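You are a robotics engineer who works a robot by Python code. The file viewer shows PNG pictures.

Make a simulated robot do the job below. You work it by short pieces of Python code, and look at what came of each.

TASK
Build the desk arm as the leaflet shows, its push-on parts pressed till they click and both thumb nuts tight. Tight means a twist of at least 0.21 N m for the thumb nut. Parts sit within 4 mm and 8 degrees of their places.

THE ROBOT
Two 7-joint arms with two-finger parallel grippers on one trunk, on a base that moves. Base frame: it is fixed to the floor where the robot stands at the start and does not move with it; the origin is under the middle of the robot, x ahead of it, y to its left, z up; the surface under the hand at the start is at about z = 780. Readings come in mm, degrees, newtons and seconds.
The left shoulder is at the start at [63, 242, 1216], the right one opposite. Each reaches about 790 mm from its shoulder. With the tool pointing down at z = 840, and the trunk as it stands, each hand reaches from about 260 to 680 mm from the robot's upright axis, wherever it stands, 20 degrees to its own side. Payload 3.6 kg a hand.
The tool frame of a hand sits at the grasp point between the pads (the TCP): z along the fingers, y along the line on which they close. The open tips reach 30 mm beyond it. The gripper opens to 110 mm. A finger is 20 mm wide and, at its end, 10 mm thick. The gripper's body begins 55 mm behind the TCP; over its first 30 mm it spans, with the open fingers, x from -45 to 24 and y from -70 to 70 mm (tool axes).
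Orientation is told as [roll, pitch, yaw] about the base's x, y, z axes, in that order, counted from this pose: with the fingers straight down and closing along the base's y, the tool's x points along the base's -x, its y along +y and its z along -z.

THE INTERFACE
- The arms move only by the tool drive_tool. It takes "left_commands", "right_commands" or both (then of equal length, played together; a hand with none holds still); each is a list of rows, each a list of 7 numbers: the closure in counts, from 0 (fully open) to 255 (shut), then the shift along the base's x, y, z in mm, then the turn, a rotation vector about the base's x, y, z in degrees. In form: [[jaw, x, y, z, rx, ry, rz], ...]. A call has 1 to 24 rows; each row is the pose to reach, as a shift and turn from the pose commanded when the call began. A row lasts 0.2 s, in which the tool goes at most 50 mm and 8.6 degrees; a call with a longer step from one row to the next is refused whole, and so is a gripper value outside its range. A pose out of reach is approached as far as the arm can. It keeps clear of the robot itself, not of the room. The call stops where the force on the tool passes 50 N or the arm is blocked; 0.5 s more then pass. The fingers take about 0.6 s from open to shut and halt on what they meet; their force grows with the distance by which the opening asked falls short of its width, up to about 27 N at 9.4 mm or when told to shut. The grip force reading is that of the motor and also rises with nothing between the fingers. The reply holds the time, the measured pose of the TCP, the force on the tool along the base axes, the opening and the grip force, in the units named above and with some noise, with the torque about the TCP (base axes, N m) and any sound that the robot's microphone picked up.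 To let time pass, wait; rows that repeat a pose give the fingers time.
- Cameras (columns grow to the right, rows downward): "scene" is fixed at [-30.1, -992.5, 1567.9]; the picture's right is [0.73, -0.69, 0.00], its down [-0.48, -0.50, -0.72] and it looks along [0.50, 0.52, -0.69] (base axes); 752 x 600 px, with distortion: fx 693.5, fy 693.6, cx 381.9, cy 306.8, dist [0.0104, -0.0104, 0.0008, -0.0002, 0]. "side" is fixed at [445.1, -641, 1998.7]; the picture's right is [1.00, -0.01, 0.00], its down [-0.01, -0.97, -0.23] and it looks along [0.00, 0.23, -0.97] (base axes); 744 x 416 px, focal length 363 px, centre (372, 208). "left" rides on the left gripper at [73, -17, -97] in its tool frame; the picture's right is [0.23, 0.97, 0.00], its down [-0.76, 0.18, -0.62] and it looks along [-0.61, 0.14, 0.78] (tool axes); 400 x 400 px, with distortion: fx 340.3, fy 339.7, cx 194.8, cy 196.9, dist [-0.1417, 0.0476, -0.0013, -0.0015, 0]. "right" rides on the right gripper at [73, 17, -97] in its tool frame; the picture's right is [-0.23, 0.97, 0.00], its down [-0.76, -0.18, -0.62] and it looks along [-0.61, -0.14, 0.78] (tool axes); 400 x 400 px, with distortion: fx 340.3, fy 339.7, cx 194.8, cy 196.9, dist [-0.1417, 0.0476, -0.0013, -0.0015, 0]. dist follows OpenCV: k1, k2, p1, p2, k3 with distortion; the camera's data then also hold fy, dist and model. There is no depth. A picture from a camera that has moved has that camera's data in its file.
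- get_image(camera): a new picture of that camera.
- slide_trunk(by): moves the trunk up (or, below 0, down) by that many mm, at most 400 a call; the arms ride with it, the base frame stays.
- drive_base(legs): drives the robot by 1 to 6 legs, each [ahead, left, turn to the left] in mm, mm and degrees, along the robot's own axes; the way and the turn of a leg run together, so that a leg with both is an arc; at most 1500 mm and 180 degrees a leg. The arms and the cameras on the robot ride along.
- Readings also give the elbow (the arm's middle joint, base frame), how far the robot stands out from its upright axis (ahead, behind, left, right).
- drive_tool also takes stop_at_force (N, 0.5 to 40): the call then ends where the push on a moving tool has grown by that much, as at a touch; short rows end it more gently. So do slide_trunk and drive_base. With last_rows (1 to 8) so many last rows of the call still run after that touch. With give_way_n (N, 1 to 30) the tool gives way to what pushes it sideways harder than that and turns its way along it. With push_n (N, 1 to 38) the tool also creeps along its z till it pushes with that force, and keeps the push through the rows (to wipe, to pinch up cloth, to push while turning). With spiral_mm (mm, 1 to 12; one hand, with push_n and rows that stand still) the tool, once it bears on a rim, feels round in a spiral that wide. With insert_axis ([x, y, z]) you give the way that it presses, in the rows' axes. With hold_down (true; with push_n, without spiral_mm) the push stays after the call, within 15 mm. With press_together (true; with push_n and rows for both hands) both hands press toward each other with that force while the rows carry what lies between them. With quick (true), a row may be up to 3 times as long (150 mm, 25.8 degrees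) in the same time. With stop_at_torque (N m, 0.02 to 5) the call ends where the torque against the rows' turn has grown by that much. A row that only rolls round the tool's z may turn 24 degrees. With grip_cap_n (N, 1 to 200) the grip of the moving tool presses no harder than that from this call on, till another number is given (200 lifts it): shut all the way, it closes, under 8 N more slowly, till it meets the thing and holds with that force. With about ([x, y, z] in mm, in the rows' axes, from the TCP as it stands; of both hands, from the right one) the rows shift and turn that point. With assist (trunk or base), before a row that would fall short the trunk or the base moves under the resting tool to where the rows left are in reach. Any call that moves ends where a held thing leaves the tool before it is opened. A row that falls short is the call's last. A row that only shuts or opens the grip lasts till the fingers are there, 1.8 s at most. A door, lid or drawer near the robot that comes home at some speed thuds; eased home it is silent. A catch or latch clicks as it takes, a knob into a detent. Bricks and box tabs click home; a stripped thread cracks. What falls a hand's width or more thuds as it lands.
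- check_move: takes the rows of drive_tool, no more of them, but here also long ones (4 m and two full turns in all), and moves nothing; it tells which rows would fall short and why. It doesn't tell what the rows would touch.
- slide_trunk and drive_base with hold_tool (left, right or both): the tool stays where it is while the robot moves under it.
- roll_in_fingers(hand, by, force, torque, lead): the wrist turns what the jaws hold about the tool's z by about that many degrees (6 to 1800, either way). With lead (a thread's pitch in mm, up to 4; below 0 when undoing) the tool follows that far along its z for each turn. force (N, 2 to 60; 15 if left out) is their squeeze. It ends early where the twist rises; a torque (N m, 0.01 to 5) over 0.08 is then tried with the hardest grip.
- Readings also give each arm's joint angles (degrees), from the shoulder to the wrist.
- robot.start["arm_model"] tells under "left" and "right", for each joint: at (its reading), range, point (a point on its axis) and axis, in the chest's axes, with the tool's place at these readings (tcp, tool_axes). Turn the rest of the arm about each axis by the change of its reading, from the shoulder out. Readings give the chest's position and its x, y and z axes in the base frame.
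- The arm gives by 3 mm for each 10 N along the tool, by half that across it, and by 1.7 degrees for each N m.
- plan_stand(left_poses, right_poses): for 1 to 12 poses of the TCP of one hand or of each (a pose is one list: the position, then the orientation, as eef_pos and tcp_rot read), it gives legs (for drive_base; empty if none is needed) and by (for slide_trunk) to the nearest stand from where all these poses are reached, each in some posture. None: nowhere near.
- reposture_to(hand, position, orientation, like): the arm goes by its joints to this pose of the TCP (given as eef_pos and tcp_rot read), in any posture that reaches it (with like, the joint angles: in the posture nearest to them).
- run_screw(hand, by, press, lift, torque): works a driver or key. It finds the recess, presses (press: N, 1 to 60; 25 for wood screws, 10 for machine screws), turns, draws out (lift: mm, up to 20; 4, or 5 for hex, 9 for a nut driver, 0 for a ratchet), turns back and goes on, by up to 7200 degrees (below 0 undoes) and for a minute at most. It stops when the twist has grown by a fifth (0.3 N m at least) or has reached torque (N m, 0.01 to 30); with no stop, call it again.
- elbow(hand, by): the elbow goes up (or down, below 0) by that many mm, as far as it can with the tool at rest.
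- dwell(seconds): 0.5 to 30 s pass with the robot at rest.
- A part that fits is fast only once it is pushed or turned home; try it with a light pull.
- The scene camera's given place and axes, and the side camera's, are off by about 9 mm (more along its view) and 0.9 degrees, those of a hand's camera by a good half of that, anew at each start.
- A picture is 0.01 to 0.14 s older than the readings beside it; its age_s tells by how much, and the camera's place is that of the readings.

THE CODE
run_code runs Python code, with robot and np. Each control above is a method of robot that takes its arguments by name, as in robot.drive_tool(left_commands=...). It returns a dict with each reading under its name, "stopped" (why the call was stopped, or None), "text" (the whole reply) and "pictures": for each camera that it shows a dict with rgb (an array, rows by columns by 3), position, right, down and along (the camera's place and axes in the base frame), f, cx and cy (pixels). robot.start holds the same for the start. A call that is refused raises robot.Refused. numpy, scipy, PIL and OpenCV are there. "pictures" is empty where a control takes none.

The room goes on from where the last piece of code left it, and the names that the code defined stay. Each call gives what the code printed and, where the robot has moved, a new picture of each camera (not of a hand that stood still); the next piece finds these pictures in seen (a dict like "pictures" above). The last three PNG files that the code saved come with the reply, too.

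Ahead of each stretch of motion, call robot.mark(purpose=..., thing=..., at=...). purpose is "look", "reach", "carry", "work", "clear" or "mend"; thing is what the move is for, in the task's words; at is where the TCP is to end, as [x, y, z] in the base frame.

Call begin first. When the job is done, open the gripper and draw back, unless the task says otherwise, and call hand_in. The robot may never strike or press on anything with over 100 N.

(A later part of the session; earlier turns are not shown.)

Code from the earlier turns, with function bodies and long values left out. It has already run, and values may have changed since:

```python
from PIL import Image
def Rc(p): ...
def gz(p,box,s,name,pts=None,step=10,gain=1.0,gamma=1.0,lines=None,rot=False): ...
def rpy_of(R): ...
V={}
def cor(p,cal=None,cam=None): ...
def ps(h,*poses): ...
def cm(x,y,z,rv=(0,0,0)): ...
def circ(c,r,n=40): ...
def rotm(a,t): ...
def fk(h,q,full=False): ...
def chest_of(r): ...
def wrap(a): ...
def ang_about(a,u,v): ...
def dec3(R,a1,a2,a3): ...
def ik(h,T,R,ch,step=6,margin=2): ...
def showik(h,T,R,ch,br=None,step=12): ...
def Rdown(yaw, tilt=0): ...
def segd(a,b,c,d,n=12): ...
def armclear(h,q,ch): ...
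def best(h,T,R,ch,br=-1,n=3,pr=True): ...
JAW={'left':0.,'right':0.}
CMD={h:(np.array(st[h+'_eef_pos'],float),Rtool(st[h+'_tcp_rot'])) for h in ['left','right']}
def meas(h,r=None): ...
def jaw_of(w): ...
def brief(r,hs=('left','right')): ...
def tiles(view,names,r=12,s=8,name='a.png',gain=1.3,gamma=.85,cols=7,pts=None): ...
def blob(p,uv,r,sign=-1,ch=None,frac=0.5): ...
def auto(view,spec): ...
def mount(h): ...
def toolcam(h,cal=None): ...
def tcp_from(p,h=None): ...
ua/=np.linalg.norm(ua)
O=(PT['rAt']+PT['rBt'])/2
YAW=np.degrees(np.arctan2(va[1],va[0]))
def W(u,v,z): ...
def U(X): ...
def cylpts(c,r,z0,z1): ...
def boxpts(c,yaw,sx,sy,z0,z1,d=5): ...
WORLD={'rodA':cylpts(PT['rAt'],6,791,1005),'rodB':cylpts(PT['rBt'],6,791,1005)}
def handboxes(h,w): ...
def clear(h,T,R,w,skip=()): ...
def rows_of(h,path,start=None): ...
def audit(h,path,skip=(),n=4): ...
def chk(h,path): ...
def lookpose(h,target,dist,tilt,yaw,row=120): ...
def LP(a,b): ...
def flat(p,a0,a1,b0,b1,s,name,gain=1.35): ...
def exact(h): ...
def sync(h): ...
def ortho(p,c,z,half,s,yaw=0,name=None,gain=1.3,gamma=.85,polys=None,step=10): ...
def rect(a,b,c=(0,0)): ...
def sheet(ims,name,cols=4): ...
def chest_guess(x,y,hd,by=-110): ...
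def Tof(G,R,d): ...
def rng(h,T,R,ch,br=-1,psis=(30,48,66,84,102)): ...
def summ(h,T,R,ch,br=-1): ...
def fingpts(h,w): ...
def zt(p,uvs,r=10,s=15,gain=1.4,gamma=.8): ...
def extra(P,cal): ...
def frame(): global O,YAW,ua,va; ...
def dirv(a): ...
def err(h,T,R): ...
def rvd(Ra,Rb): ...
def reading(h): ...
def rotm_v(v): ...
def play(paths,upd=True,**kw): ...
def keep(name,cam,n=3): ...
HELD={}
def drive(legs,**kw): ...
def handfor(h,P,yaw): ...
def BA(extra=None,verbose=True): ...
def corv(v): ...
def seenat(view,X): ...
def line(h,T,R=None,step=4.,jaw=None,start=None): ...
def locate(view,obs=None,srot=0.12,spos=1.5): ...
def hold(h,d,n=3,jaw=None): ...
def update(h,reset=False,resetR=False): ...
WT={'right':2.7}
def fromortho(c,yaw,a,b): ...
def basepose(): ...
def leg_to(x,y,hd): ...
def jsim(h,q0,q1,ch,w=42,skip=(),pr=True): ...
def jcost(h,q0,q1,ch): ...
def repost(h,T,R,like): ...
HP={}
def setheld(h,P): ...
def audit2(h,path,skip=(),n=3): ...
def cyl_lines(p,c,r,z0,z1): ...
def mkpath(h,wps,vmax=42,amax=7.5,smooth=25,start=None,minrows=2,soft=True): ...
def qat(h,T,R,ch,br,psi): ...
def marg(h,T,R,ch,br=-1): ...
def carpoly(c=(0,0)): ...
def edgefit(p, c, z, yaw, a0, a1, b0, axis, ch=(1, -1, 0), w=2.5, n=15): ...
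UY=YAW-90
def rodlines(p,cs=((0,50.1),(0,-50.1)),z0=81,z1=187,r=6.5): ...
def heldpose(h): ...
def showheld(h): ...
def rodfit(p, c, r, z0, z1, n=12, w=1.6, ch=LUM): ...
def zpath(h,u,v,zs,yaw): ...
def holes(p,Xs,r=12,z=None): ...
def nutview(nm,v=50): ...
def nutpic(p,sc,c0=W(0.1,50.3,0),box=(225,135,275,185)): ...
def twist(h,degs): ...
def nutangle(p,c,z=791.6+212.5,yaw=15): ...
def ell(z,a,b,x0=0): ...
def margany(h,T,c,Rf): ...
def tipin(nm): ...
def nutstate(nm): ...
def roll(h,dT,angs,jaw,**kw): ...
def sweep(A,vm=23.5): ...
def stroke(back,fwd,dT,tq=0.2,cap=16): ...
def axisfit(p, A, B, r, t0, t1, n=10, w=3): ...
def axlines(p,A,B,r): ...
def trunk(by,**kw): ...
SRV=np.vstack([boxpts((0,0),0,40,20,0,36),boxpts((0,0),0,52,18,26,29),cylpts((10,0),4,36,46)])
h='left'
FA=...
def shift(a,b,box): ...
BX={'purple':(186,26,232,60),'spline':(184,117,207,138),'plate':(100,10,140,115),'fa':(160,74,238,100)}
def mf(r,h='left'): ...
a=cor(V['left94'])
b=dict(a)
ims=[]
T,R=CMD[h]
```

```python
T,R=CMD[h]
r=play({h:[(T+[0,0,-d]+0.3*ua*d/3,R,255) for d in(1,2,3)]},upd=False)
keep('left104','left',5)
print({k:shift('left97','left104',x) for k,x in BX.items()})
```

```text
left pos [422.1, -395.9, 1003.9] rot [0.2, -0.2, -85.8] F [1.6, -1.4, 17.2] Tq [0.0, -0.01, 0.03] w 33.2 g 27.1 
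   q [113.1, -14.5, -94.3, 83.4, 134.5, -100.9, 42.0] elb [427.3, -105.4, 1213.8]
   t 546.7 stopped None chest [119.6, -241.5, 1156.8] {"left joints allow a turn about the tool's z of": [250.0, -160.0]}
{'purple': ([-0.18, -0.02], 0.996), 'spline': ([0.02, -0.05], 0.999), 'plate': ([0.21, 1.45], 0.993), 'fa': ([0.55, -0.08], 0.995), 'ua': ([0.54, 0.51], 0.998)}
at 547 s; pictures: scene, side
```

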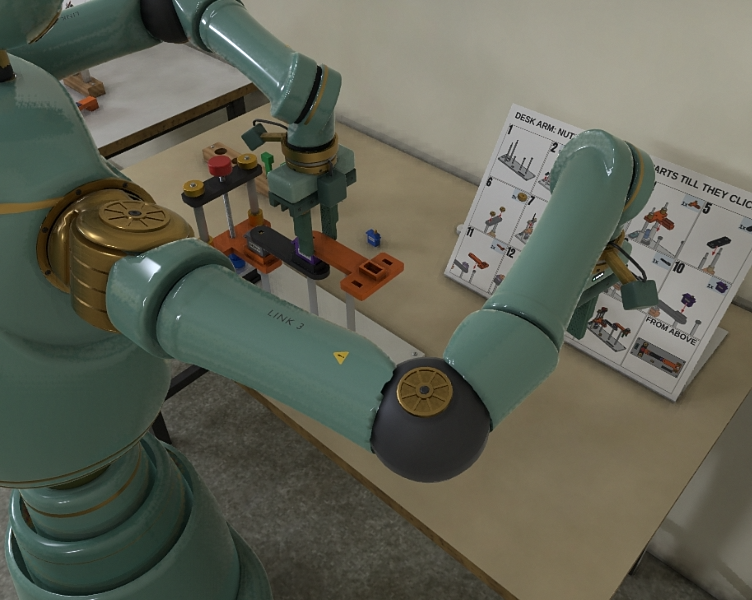

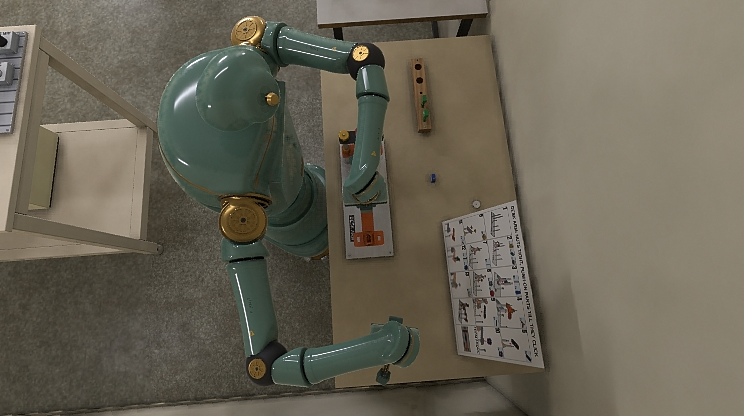

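```python
T,R=CMD[h];T1=T-0.2*ua
robot.mark(purpose='mend',thing='purple servo',at=(T+[0,0,26]).round(1).tolist())
r=play({h:[(T1+[0,0,d],R,255) for d in(2.5,5,6.5)]},upd=False)
r=play({h:[(T1+[0,0,d],R,255) for d in(8,10,13,17,21,24.5,26)]},upd=False,stop_at_force=3.5)
keep('left105','left',5)
print({k:shift('left97','left105',x) for k,x in BX.items() if k in('purple','spline')})
ims=[gz(V[k],(150,0,260,160),5,None,step=10,gain=2.2,gamma=.7) for k in('left102','left105')]
sheet(ims,'a.png',3)
gz(keep('scene105','scene',4),(230,190,420,320),8,'b.png',gain=1.6,gamma=.8)
```

```text
left pos [422.1, -395.7, 1004.1] rot [0.1, -0.1, -86.0] F [-0.3, -1.1, 1.7] Tq [0.01, 0.02, 0.01] w 33.2 g 27.0 
   q [113.3, -14.5, -94.3, 83.5, 134.8, -101.0, 42.1] elb [427.3, -105.4, 1213.8]
   t 547.8 stopped None chest [120.9, -242.7, 1154.2] {"left joints allow a turn about the tool's z of": [250.0, -160.0]}
left pos [422.8, -394.3, 1022.6] rot [0.1, -0.1, -86.0] F [0.5, -0.7, -1.2] Tq [0.01, 0.03, 0.03] w 33.2 g 27.0 
   q [115.6, -14.3, -93.0, 82.8, 137.7, -102.7, 42.1] elb [421.0, -106.8, 1228.6]
   t 549.6 stopped None chest [120.9, -242.7, 1154.3] {"left joints allow a turn about the tool's z of": [250.0, -160.0]}
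{'purple': ([-1.59, -0.59], 0.842), 'spline': ([0.05, 0.39], 0.991)}
at 550 s; pictures: scene, left, side, a.png, b.png
```

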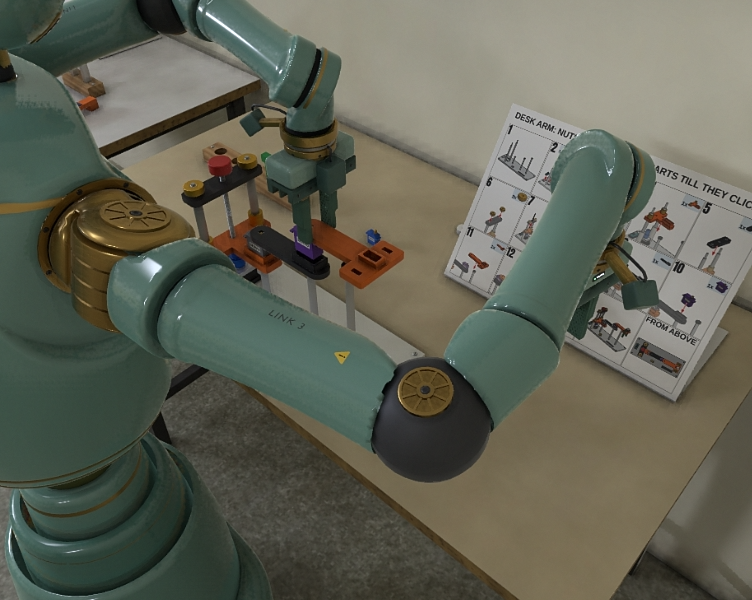

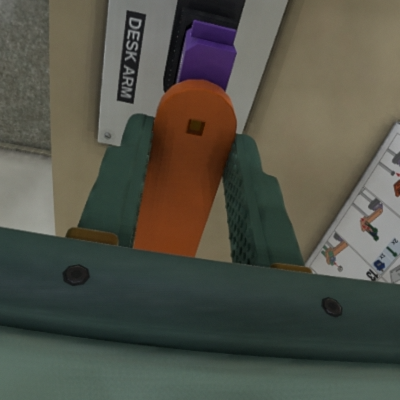

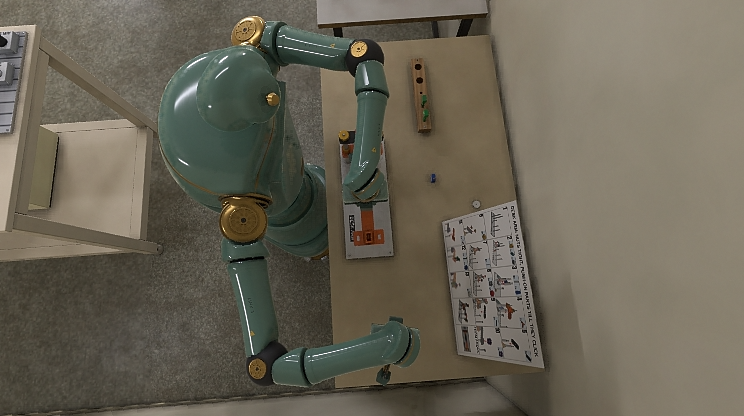

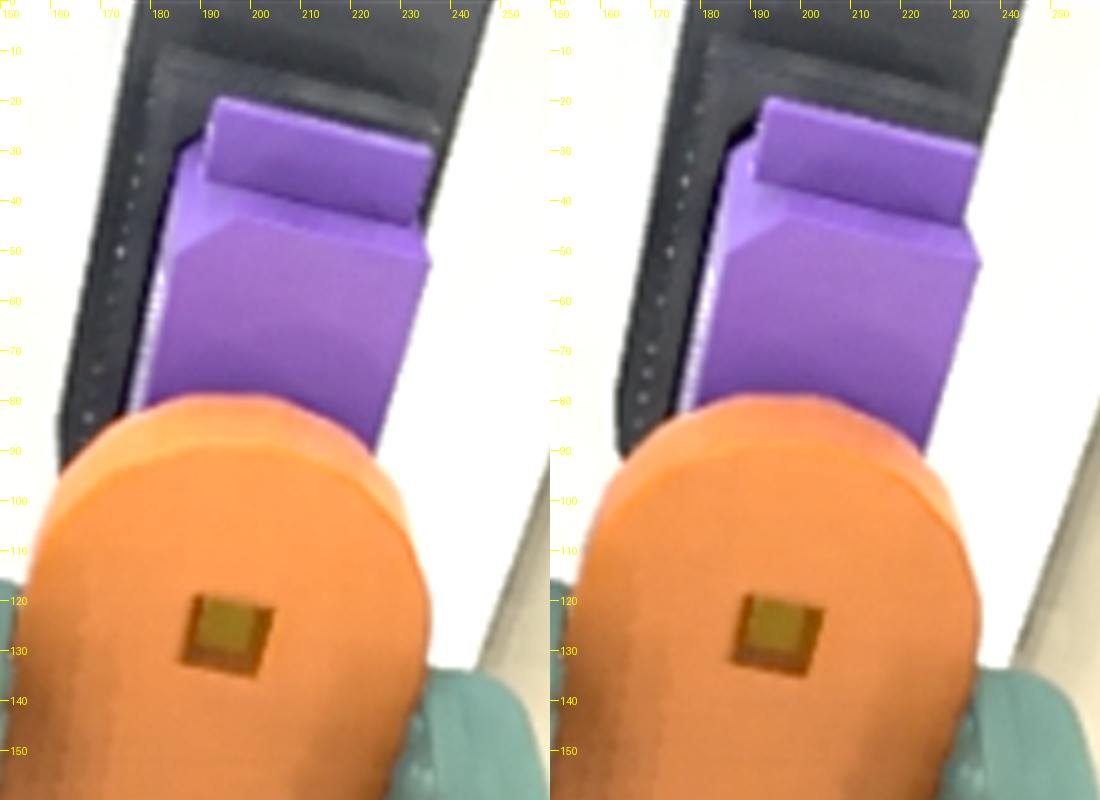

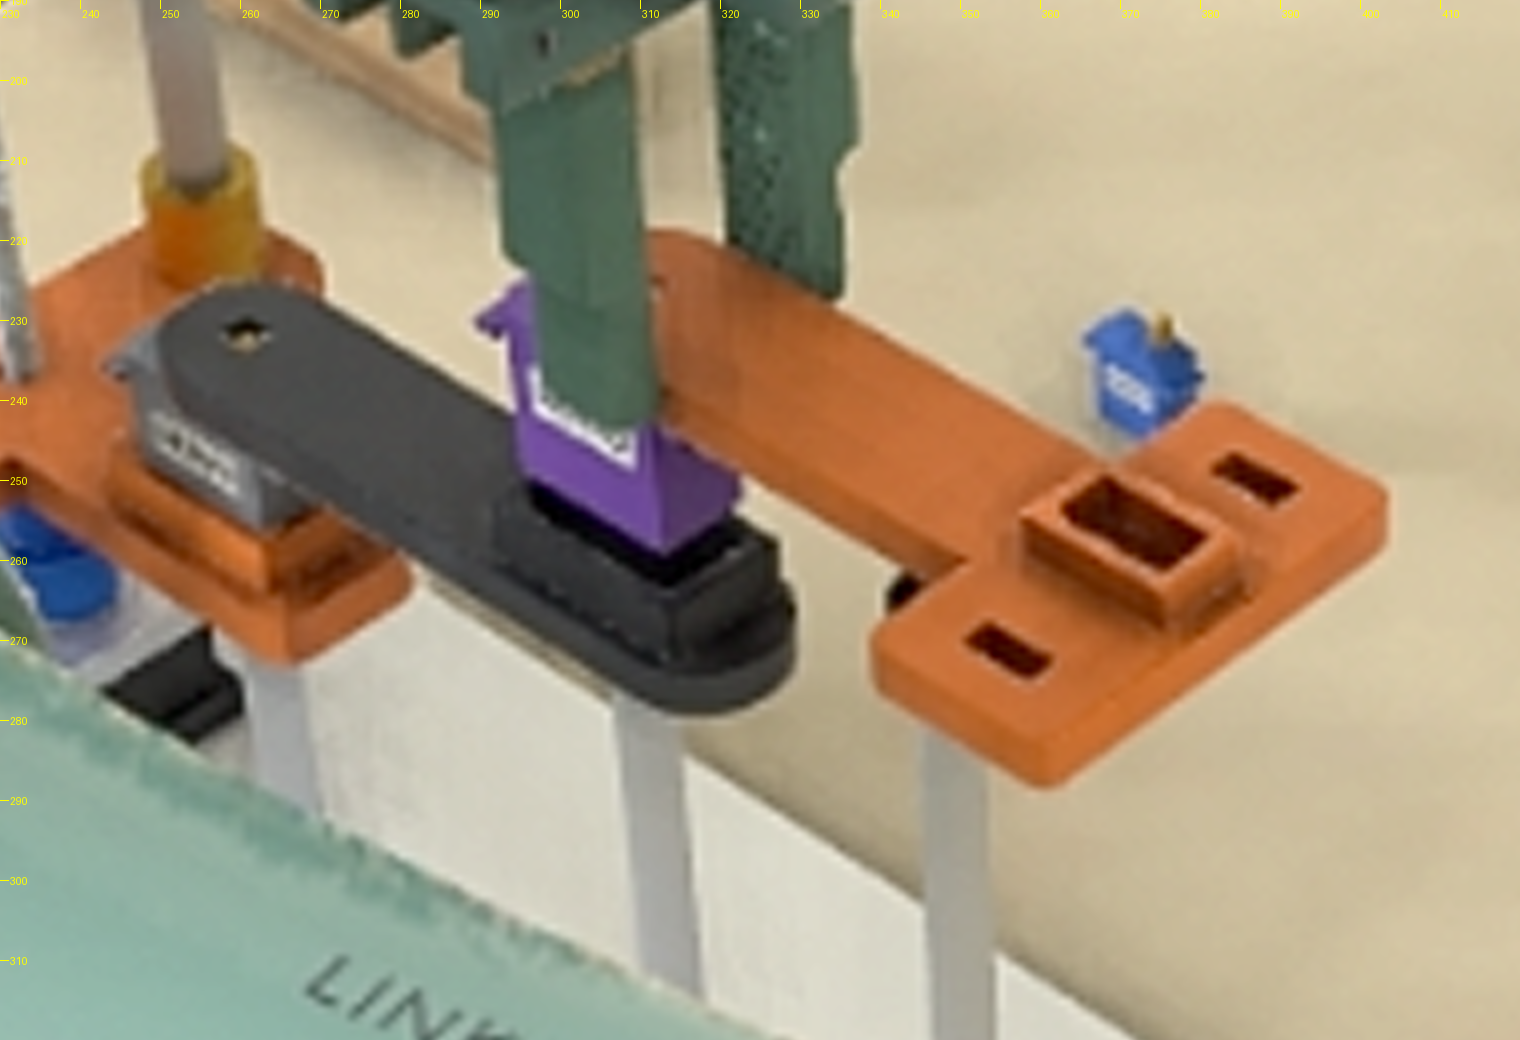

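```python
T,R=CMD[h];T1=T+0.15*ua
robot.mark(purpose='work',thing='purple servo and forearm',at=(T+[0,0,-19]).round(1).tolist())
r=play({h:[(T1+[0,0,-d],R,255) for d in(2.5,4.8,6.3,7.8,9.5,12,14.5,16.5)]},upd=False,stop_at_force=4)
if not r['stopped']:
    r=play({h:[(T1+[0,0,-d],R,255) for d in(17.8,19,20.2,21.4,22.6,23.4)]},upd=False)
keep('left106','left',5)
print({k:shift('left97','left106',x) for k,x in BX.items()})
```

```text
left pos [422.1, -396.4, 1007.5] rot [0.1, 0.0, -86.0] F [0.6, 0.8, -0.7] Tq [0.06, 0.01, 0.02] w 33.2 g 27.0 
   q [113.7, -14.7, -94.2, 83.1, 135.4, -101.3, 42.0] elb [425.5, -105.0, 1220.8]
   t 551.6 stopped None chest [120.9, -242.6, 1154.3] {"left joints allow a turn about the tool's z of": [250.0, -160.0]}
left pos [422.9, -396.2, 1002.8] rot [-0.1, -0.2, -85.9] F [-1.5, -0.9, 11.0] Tq [0.09, 0.07, -0.07] w 33.2 g 27.3 
   q [113.1, -14.5, -94.4, 83.3, 134.8, -100.9, 41.7] elb [428.7, -103.7, 1218.2]
   t 553.0 stopped None chest [120.4, -240.7, 1157.1] {"left joints allow a turn about the tool's z of": [250.0, -160.0]}
{'purple': ([-0.1, 0.0], 0.994), 'spline': ([-0.06, -0.05], 0.999), 'plate': ([1.4, 2.46], 0.986), 'fa': ([0.06, 0.04], 0.999), 'ua': ([0.18, 0.88], 0.997)}
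at 553 s; pictures: scene, left, side
```

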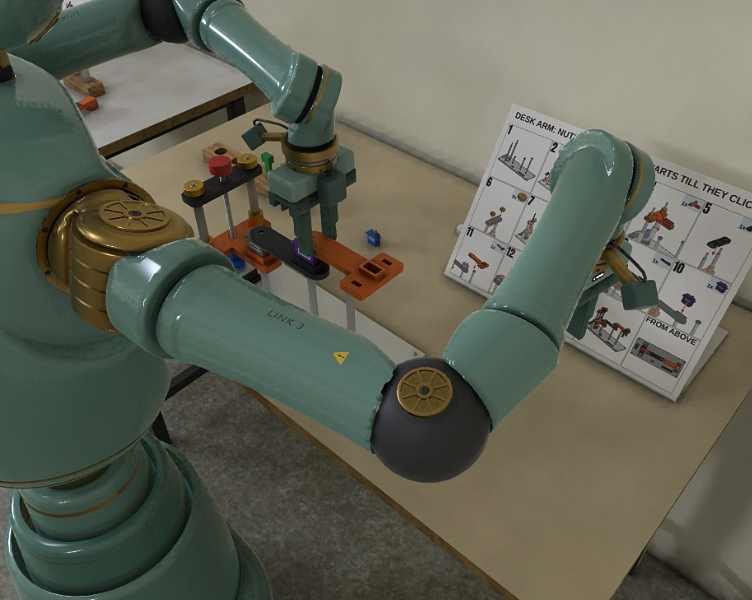

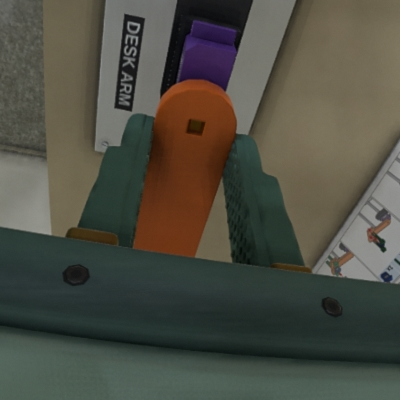

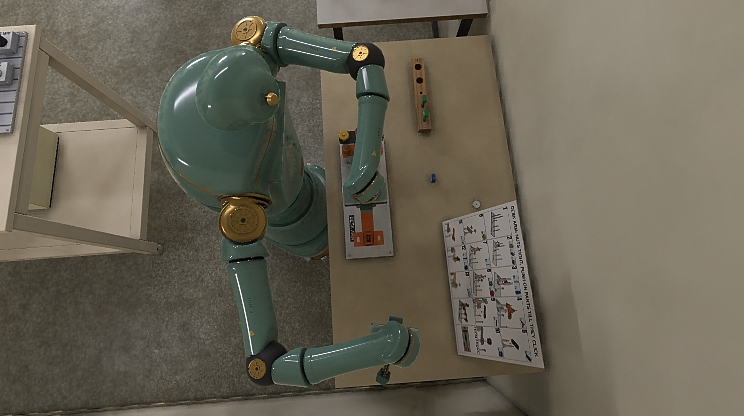

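```python
T,R=CMD[h]
r=play({h:[(T+[0,0,-d],R,255) for d in(1.3,2.6,3.9,5,5,5)]},upd=False)
keep('left107','left',5)
print({k:shift('left97','left107',x) for k,x in BX.items()})
```

```text
left pos [422.7, -396.2, 1002.7] rot [0.0, -0.3, -85.9] F [-0.2, 1.9, 22.1] Tq [0.09, 0.06, 0.03] w 33.2 g 26.6 
   q [113.1, -14.6, -94.4, 83.2, 134.6, -100.9, 41.8] elb [428.3, -106.3, 1214.9]
   t 554.3 stopped None chest [118.8, -240.9, 1156.1] {'left_mean force': [-0.31, 1.9, 21.95], 'right_mean force': [-0.34, 0.64, 0.11], "left joints allow a turn about the tool's z of": [250.0, -160.0]}
{'purple': ([-0.18, 0.02], 0.993), 'spline': ([0.02, -0.06], 0.999), 'plate': ([0.78, 1.99], 0.992), 'fa': ([0.07, 0.01], 0.999), 'ua': ([0.23, 0.88], 0.997)}
at 554 s; pictures: scene, side
```

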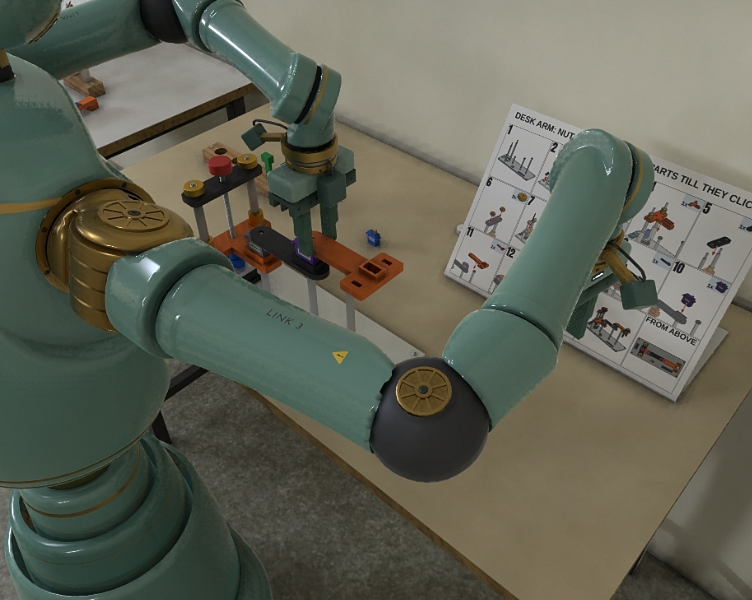

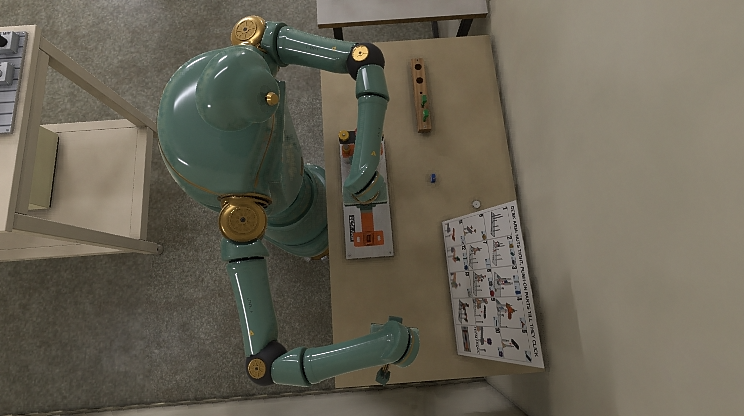

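```python
T,R=CMD[h]
Tn=T+[0,0,8.6]
print(U(Tn))
JAW_=JAW[h]
pa0=[(T+[0,0,4],R,255),(T+[0,0,7.8],R,255),(Tn,R,jaw_of(44)),(Tn,R,jaw_of(44))]
JAW[h]=jaw_of(44)
Tg=Tn-38.2*ua+[0,0,-22]
pa1=mkpath(h,[(Tn-30*ua+[0,0,-6],None,42),(Tg,None,36)],vmax=14,smooth=6,start=(Tn,R))
JAW[h]=JAW_
Rp=rotm([0,0,1],np.radians(UY))
WORLD['fa']=FA@Rp.T+W(193.3,0.3,178.6)
WORLD['purple']=SRV@Rp.T+W(183.3,0.3,140.6)
HP_=HP.pop(h);
cm=CMD[h];CMD[h]=(Tn,R);jw=JAW[h];JAW[h]=jaw_of(44);audit(h,pa1,n=6);CMD[h]=cm;JAW[h]=jw
print(U(Tg),[U(x[0]).round(1).tolist()+[round(110*(1-x[2]/255))] for x in pa1])
print(clear(h,Tg,R,20)[:8])
```

```text
[205.2   -0.67 210.88]
left 8 rows; clearance [('fa', (0.0, 'tip1', 7)), ('purple', (7.0, 'tip1', 7)), ('ua', (7.1, 'tip1', 7)), ('p2', (31.4, 'tip1', 7)), ('p3', (43.9, 'tip-1', 0))]
[167.    -0.67 188.88] [[200.3, -0.7, 209.9, 44], [190.4, -0.7, 207.9, 43], [178.7, -0.7, 204.6, 42], [172.5, -0.7, 198.8, 40], [169.4, -0.7, 193.4, 38], [167.8, -0.7, 190.4, 37], [167.2, -0.7, 189.2, 36], [167.0, -0.7, 188.9, 36]]
[(np.float64(0.0), 'fing-1', 'fa'), (np.float64(0.0), 'fing1', 'fa'), (np.float64(0.0), 'tip-1', 'fa'), (np.float64(0.0), 'tip1', 'fa'), (np.float64(0.0), 'tip1', 'purple'), (np.float64(0.9849273130447695), 'tip-1', 'purple'), (np.float64(6.352918694441954), 'tip1', 'ua'), (np.float64(6.394178290257784), 'tip-1', 'ua')]
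at 554 s; pictures: none, as the robot has not moved
```

```python
FA=np.vstack([boxpts((44.5,0),0,89,34,0,10),cylpts((0,0),17,0,10),boxpts((109.5,0),0,41,78,0,10),boxpts((114,0),0,31,20,10,20)])
WORLD['fa']=FA@Rp.T+W(193.3,0.3,178.6)
HELD.pop(h);WT[h]=0
Tg=Tn-39.3*ua+[0,0,-22]
JAW[h]=jaw_of(44)
pa1=mkpath(h,[(Tn-31*ua+[0,0,-4],None,43),(Tg,None,36)],vmax=15,smooth=6,start=(Tn,R))
cm=CMD[h];CMD[h]=(Tn,R);audit(h,pa1,n=3);CMD[h]=cm;JAW[h]=255
robot.mark(purpose='mend',thing='purple servo',at=Tg.round(1).tolist())
r=play({h:pa0+pa1+[(Tg,R,255)]},upd=False)
q=keep('left108','left',4)
Image.fromarray(q['rgb']).resize((800,800),Image.BICUBIC).save('a.png')
gz(keep('scene108','scene',4),(230,190,420,320),8,'b.png',gain=1.6,gamma=.8)
```

```text
left 8 rows; clearance [('fa', (3.3, 'tip1', 2)), ('purple', (7.0, 'tip1', 7)), ('ua', (7.1, 'tip1', 7))]
left pos [420.8, -356.2, 980.6] rot [0.2, 0.0, -85.8] F [-1.0, -1.9, 1.2] Tq [-0.01, -0.03, 0.0] w 19.4 g 26.7 
   q [111.4, -7.6, -96.5, 93.7, 130.3, -97.7, 43.7] elb [440.2, -69.6, 1208.1]
   t 558.2 stopped None chest [120.8, -242.3, 1155.6] {"left joints allow a turn about the tool's z of": [250.0, -160.0], 'heard': 'snap'}
at 558 s; pictures: scene, left, side, a.png, b.png
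```

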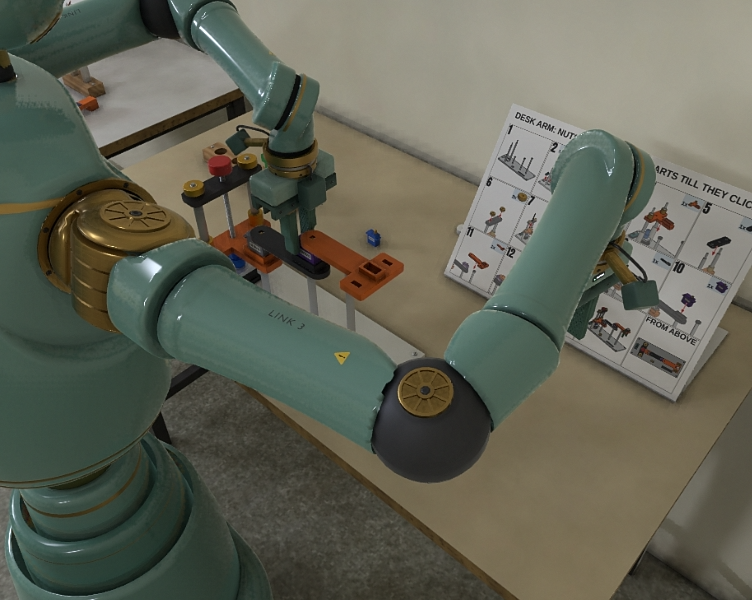

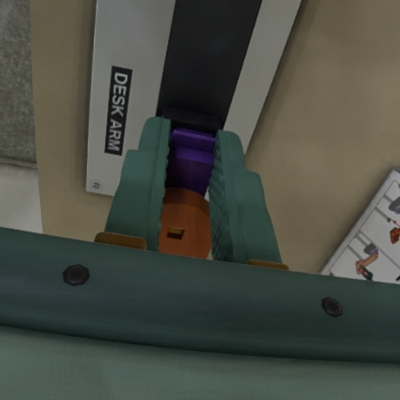

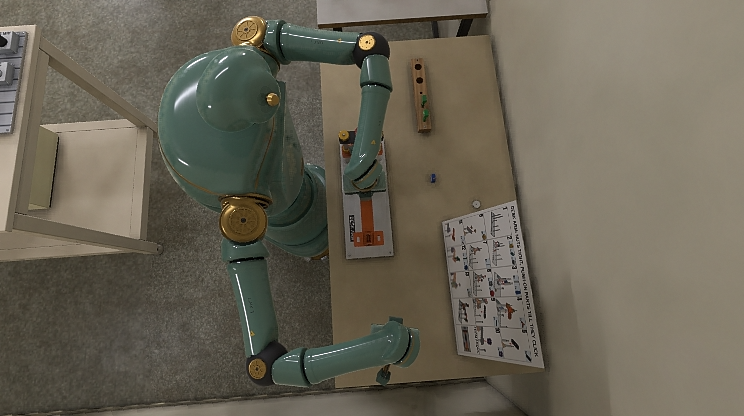

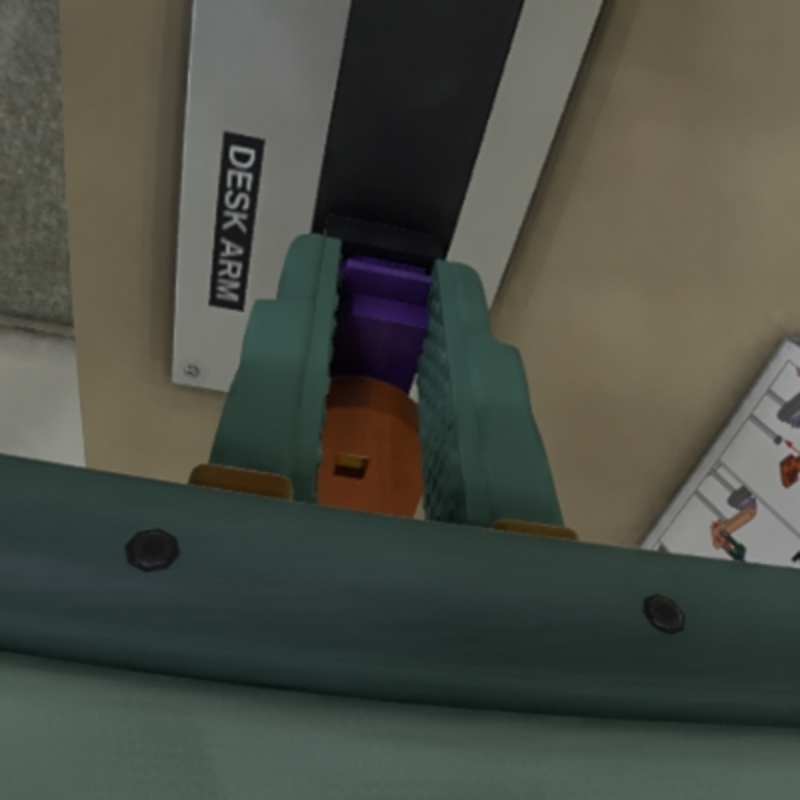

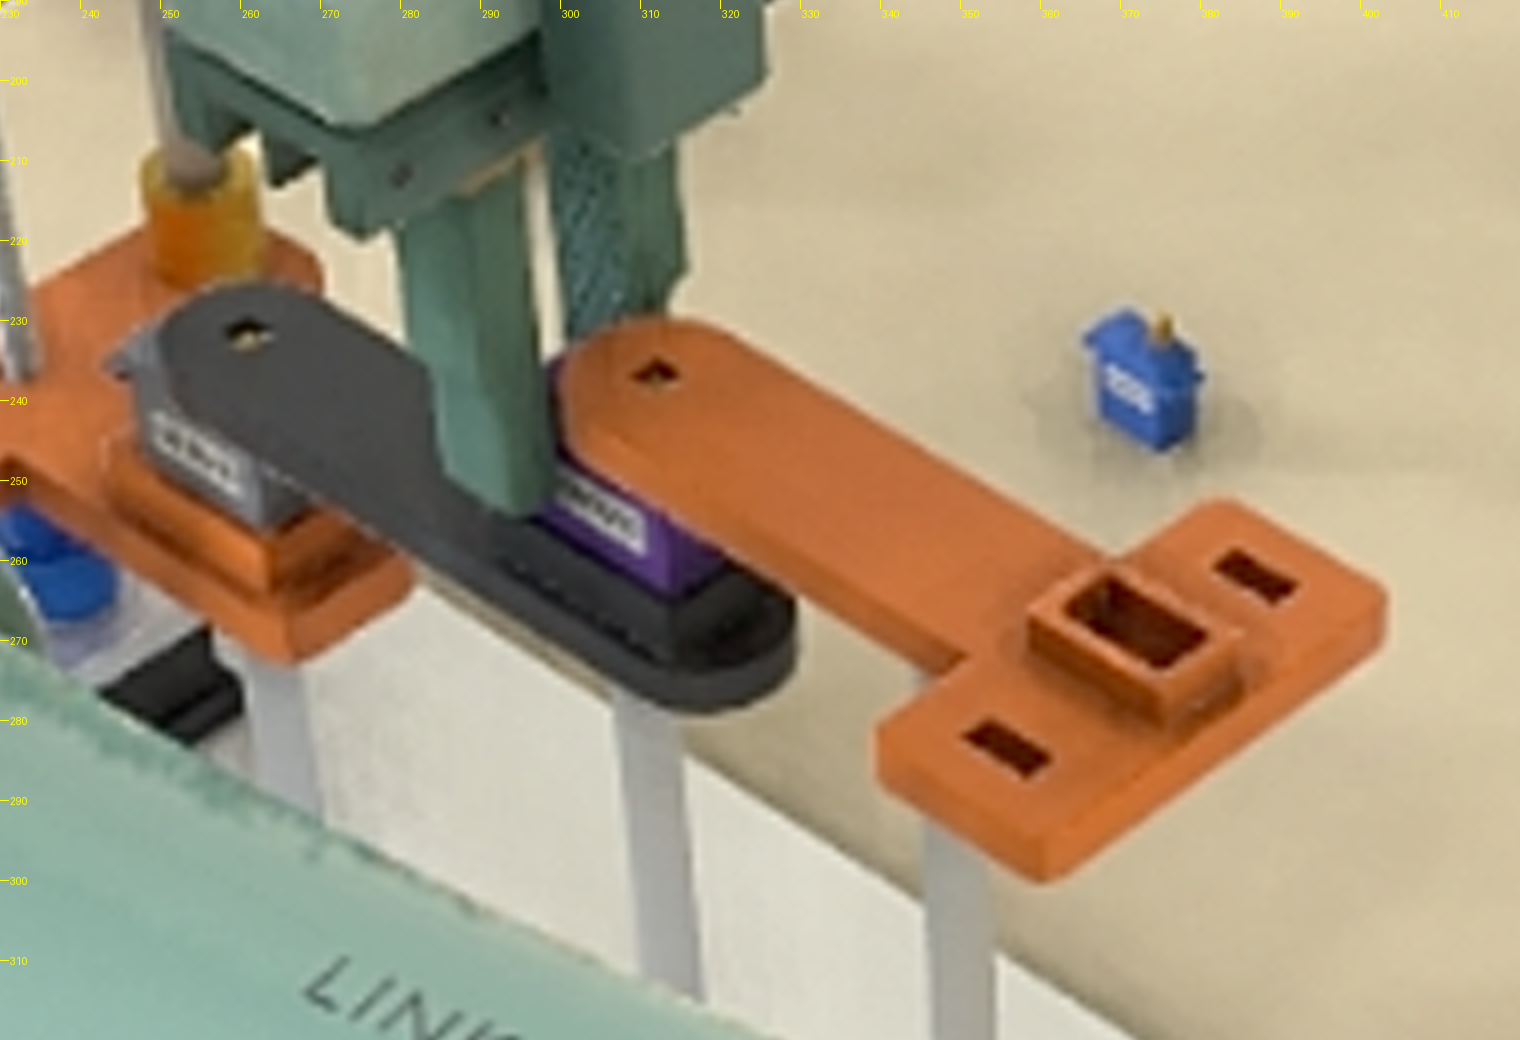

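```python
T,R=CMD[h]
robot.mark(purpose='work',thing='purple servo',at=T.round(1).tolist())
r=play({h:[(T+[0,0,-d]+0.15*ua,R,255) for d in(1.4,2.8,4.0)]},upd=False)
```

```text
left pos [420.8, -356.1, 980.5] rot [0.3, -0.1, -85.8] F [-0.3, -2.5, 12.1] Tq [-0.01, 0.02, -0.04] w 19.4 g 27.0 
   q [111.4, -7.6, -96.6, 93.6, 130.2, -97.7, 43.6] elb [440.2, -69.6, 1208.1]
   t 558.9 stopped None chest [120.4, -242.0, 1155.8] {"left joints allow a turn about the tool's z of": [250.0, -170.0]}
at 559 s; pictures: scene, side
```

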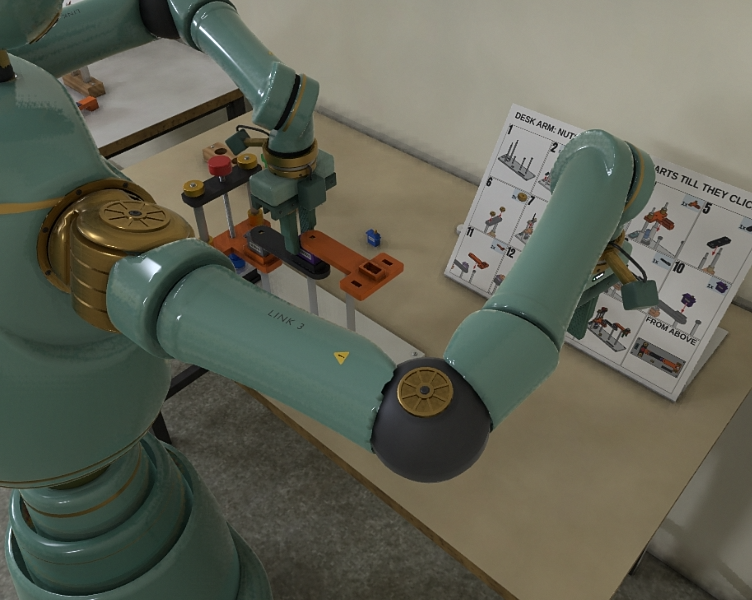

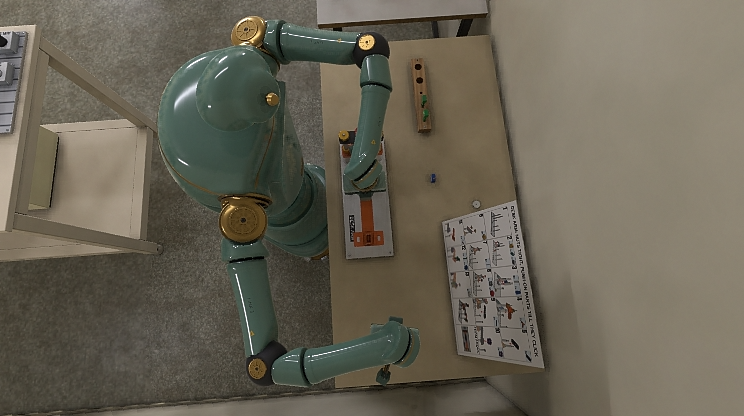

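```python
T,R=CMD[h];Tn=T+[0,0,3.6]
pa0=[(T+[0,0,3],R,255),(Tn,R,jaw_of(34)),(Tn,R,jaw_of(34))]
JAW[h]=jaw_of(34)
hov=np.array([649.5,-263,863.])
pa1=mkpath(h,[(Tn+[0,0,50],None,34),(np.array([490,-335,1035.]),None,34),(np.array([610,-278,945.]),Rdown(272),32),(hov,Rdown(271),30)],vmax=40,smooth=16,start=(Tn,R))
cm=CMD[h];CMD[h]=(Tn,R);audit(h,pa1,n=5);CMD[h]=cm;JAW[h]=255
chk(h,pa0+pa1)
robot.mark(purpose='clear',thing='purple servo',at=(Tn+[0,0,50]).round(1).tolist())
r=play({h:pa0},upd=False)
robot.mark(purpose='reach',thing='blue servo',at=[649.5,-263,823.3])
r=play({h:pa1})
q=keep('left109','left',5)
sheet([ortho(q,(649.5,-263),804.3,25,16,yaw=1,gain=1.6,step=5),ortho(q,(649.5,-263),780.4,25,16,yaw=1,gain=1.6,step=5)],'a.png',2)
```

```text
left 14 rows; clearance [('purple', (6.0, 'tip1', 0)), ('fa', (7.9, 'tip-1', 1)), ('ua', (13.7, 'tip1', 0)), ('blue', (25.9, 'tip-1', 13)), ('p2', (38.2, 'tip1', 0))]
check: every row is in reach
left pos [420.2, -355.0, 981.2] rot [0.2, -0.1, -85.8] F [0.4, -0.6, 0.5] Tq [0.0, -0.01, 0.03] w 34.1 g 0.0 
   q [111.4, -7.5, -96.6, 94.0, 130.1, -97.6, 43.7] elb [442.6, -67.3, 1212.1]
   t 559.9 stopped None chest [121.0, -241.8, 1155.6] {"left joints allow a turn about the tool's z of": [250.0, -160.0]}
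left pos [650.2, -262.1, 862.2] rot [-0.1, -0.1, -88.6] F [-0.1, -0.2, -0.2] Tq [0.0, -0.01, -0.04] w 30.2 g 0.1 
   q [90.2, -6.6, -92.6, 42.1, 114.5, -98.1, -9.3] elb [440.1, -63.1, 1096.6]
   t 563.8 stopped None chest [121.0, -241.8, 1155.6] {"left joints allow a turn about the tool's z of": [160.0, -190.0]}
   innov left [ 0.1  1.4 -0.8] [-0.09  0.11  0.47] k 0.67
at 564 s; pictures: scene, left, side, a.png
```

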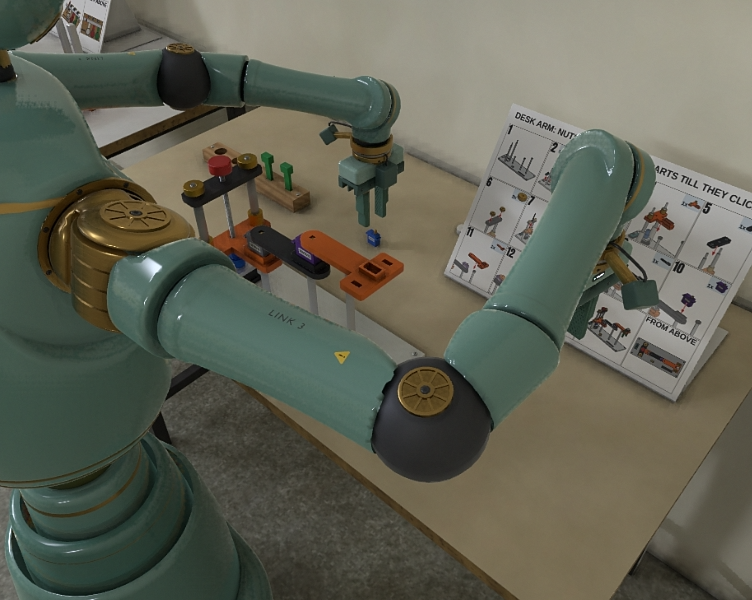

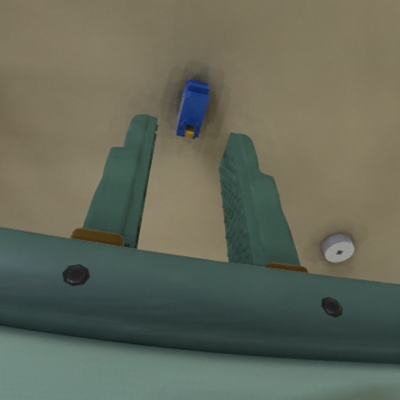

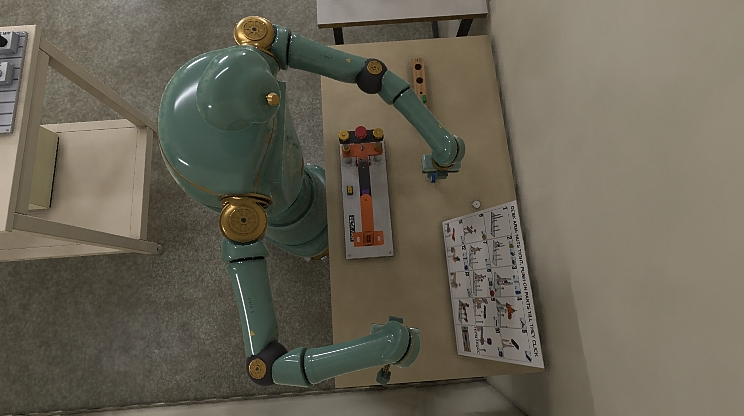

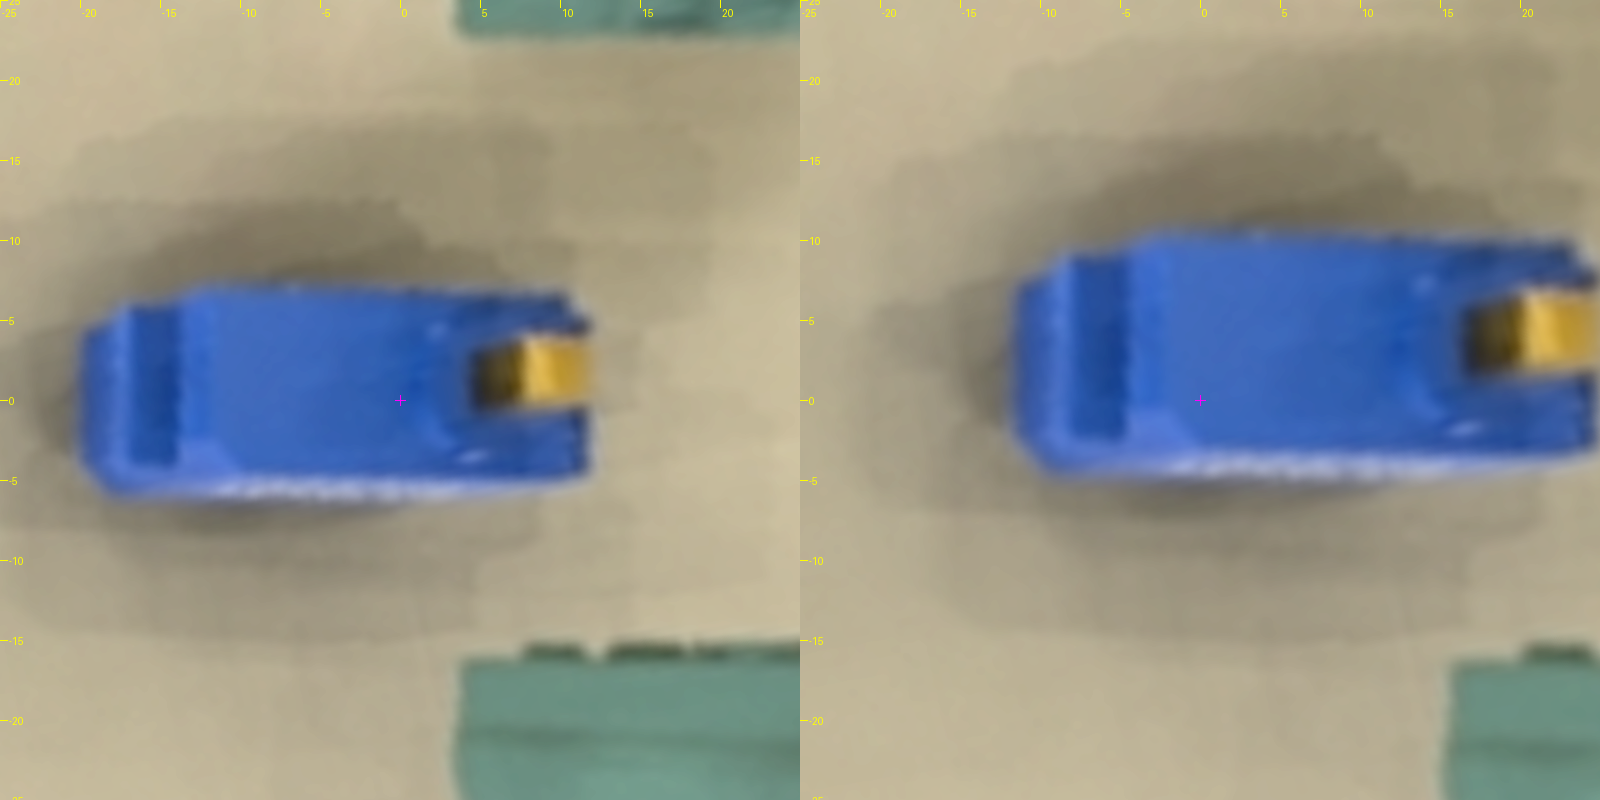

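```python
c=(649.5,-263)
e1=edgefit(q,c,804.3,1,-10,9,6.9,0,ch=(-1,0,1),w=1.5);e2=edgefit(q,c,780.4,1,-8,0,-4.8,0,ch=(-1,0,1),w=1.5);e3=edgefit(q,c,780.4,1,-1,6,-11.7,1,ch=(-1,0,1),w=1.5);print(e1,e2,e3)
gy=271+np.clip(e1[1],-2,2)*.8
G=fromortho(c,1,-0.2,1.0);G[2]=823.6
pa=mkpath(h,[(G,Rdown(gy),22)],vmax=16)
pa=pa+[(pa[-1][0],pa[-1][1],255)]
r=play({h:pa})
q=keep('left110','left',5)
sheet([ortho(q,G[:2],804.3,22,18,yaw=gy-270,gain=1.8,step=5,polys=[rect(23,12)]),ortho(q,G[:2],780.4,22,18,yaw=gy-270,gain=1.8,step=5,polys=[rect(23,12)])],'a.png',2)
```

```text
(6.89, -1.37, 0.03) (-4.53, 1.76, 0.09) (-11.58, 1.27, 0.02)
left pos [652.1, -265.0, 824.9] rot [0.1, 0.2, -90.1] F [0.0, -0.1, 0.5] Tq [0.03, -0.01, 0.05] w 10.6 g 27.3 
   q [85.9, -10.8, -92.6, 33.0, 110.1, -93.8, -17.0] elb [432.6, -86.0, 1072.9]
   t 565.7 stopped None chest [121.0, -241.9, 1155.6] {"left joints allow a turn about the tool's z of": [150.0, -190.0]}
   innov left [ 0.9 -1.   1.3] [ 0.26 -0.08  0.05] k 0.62
at 566 s; pictures: scene, left, side, a.png
```

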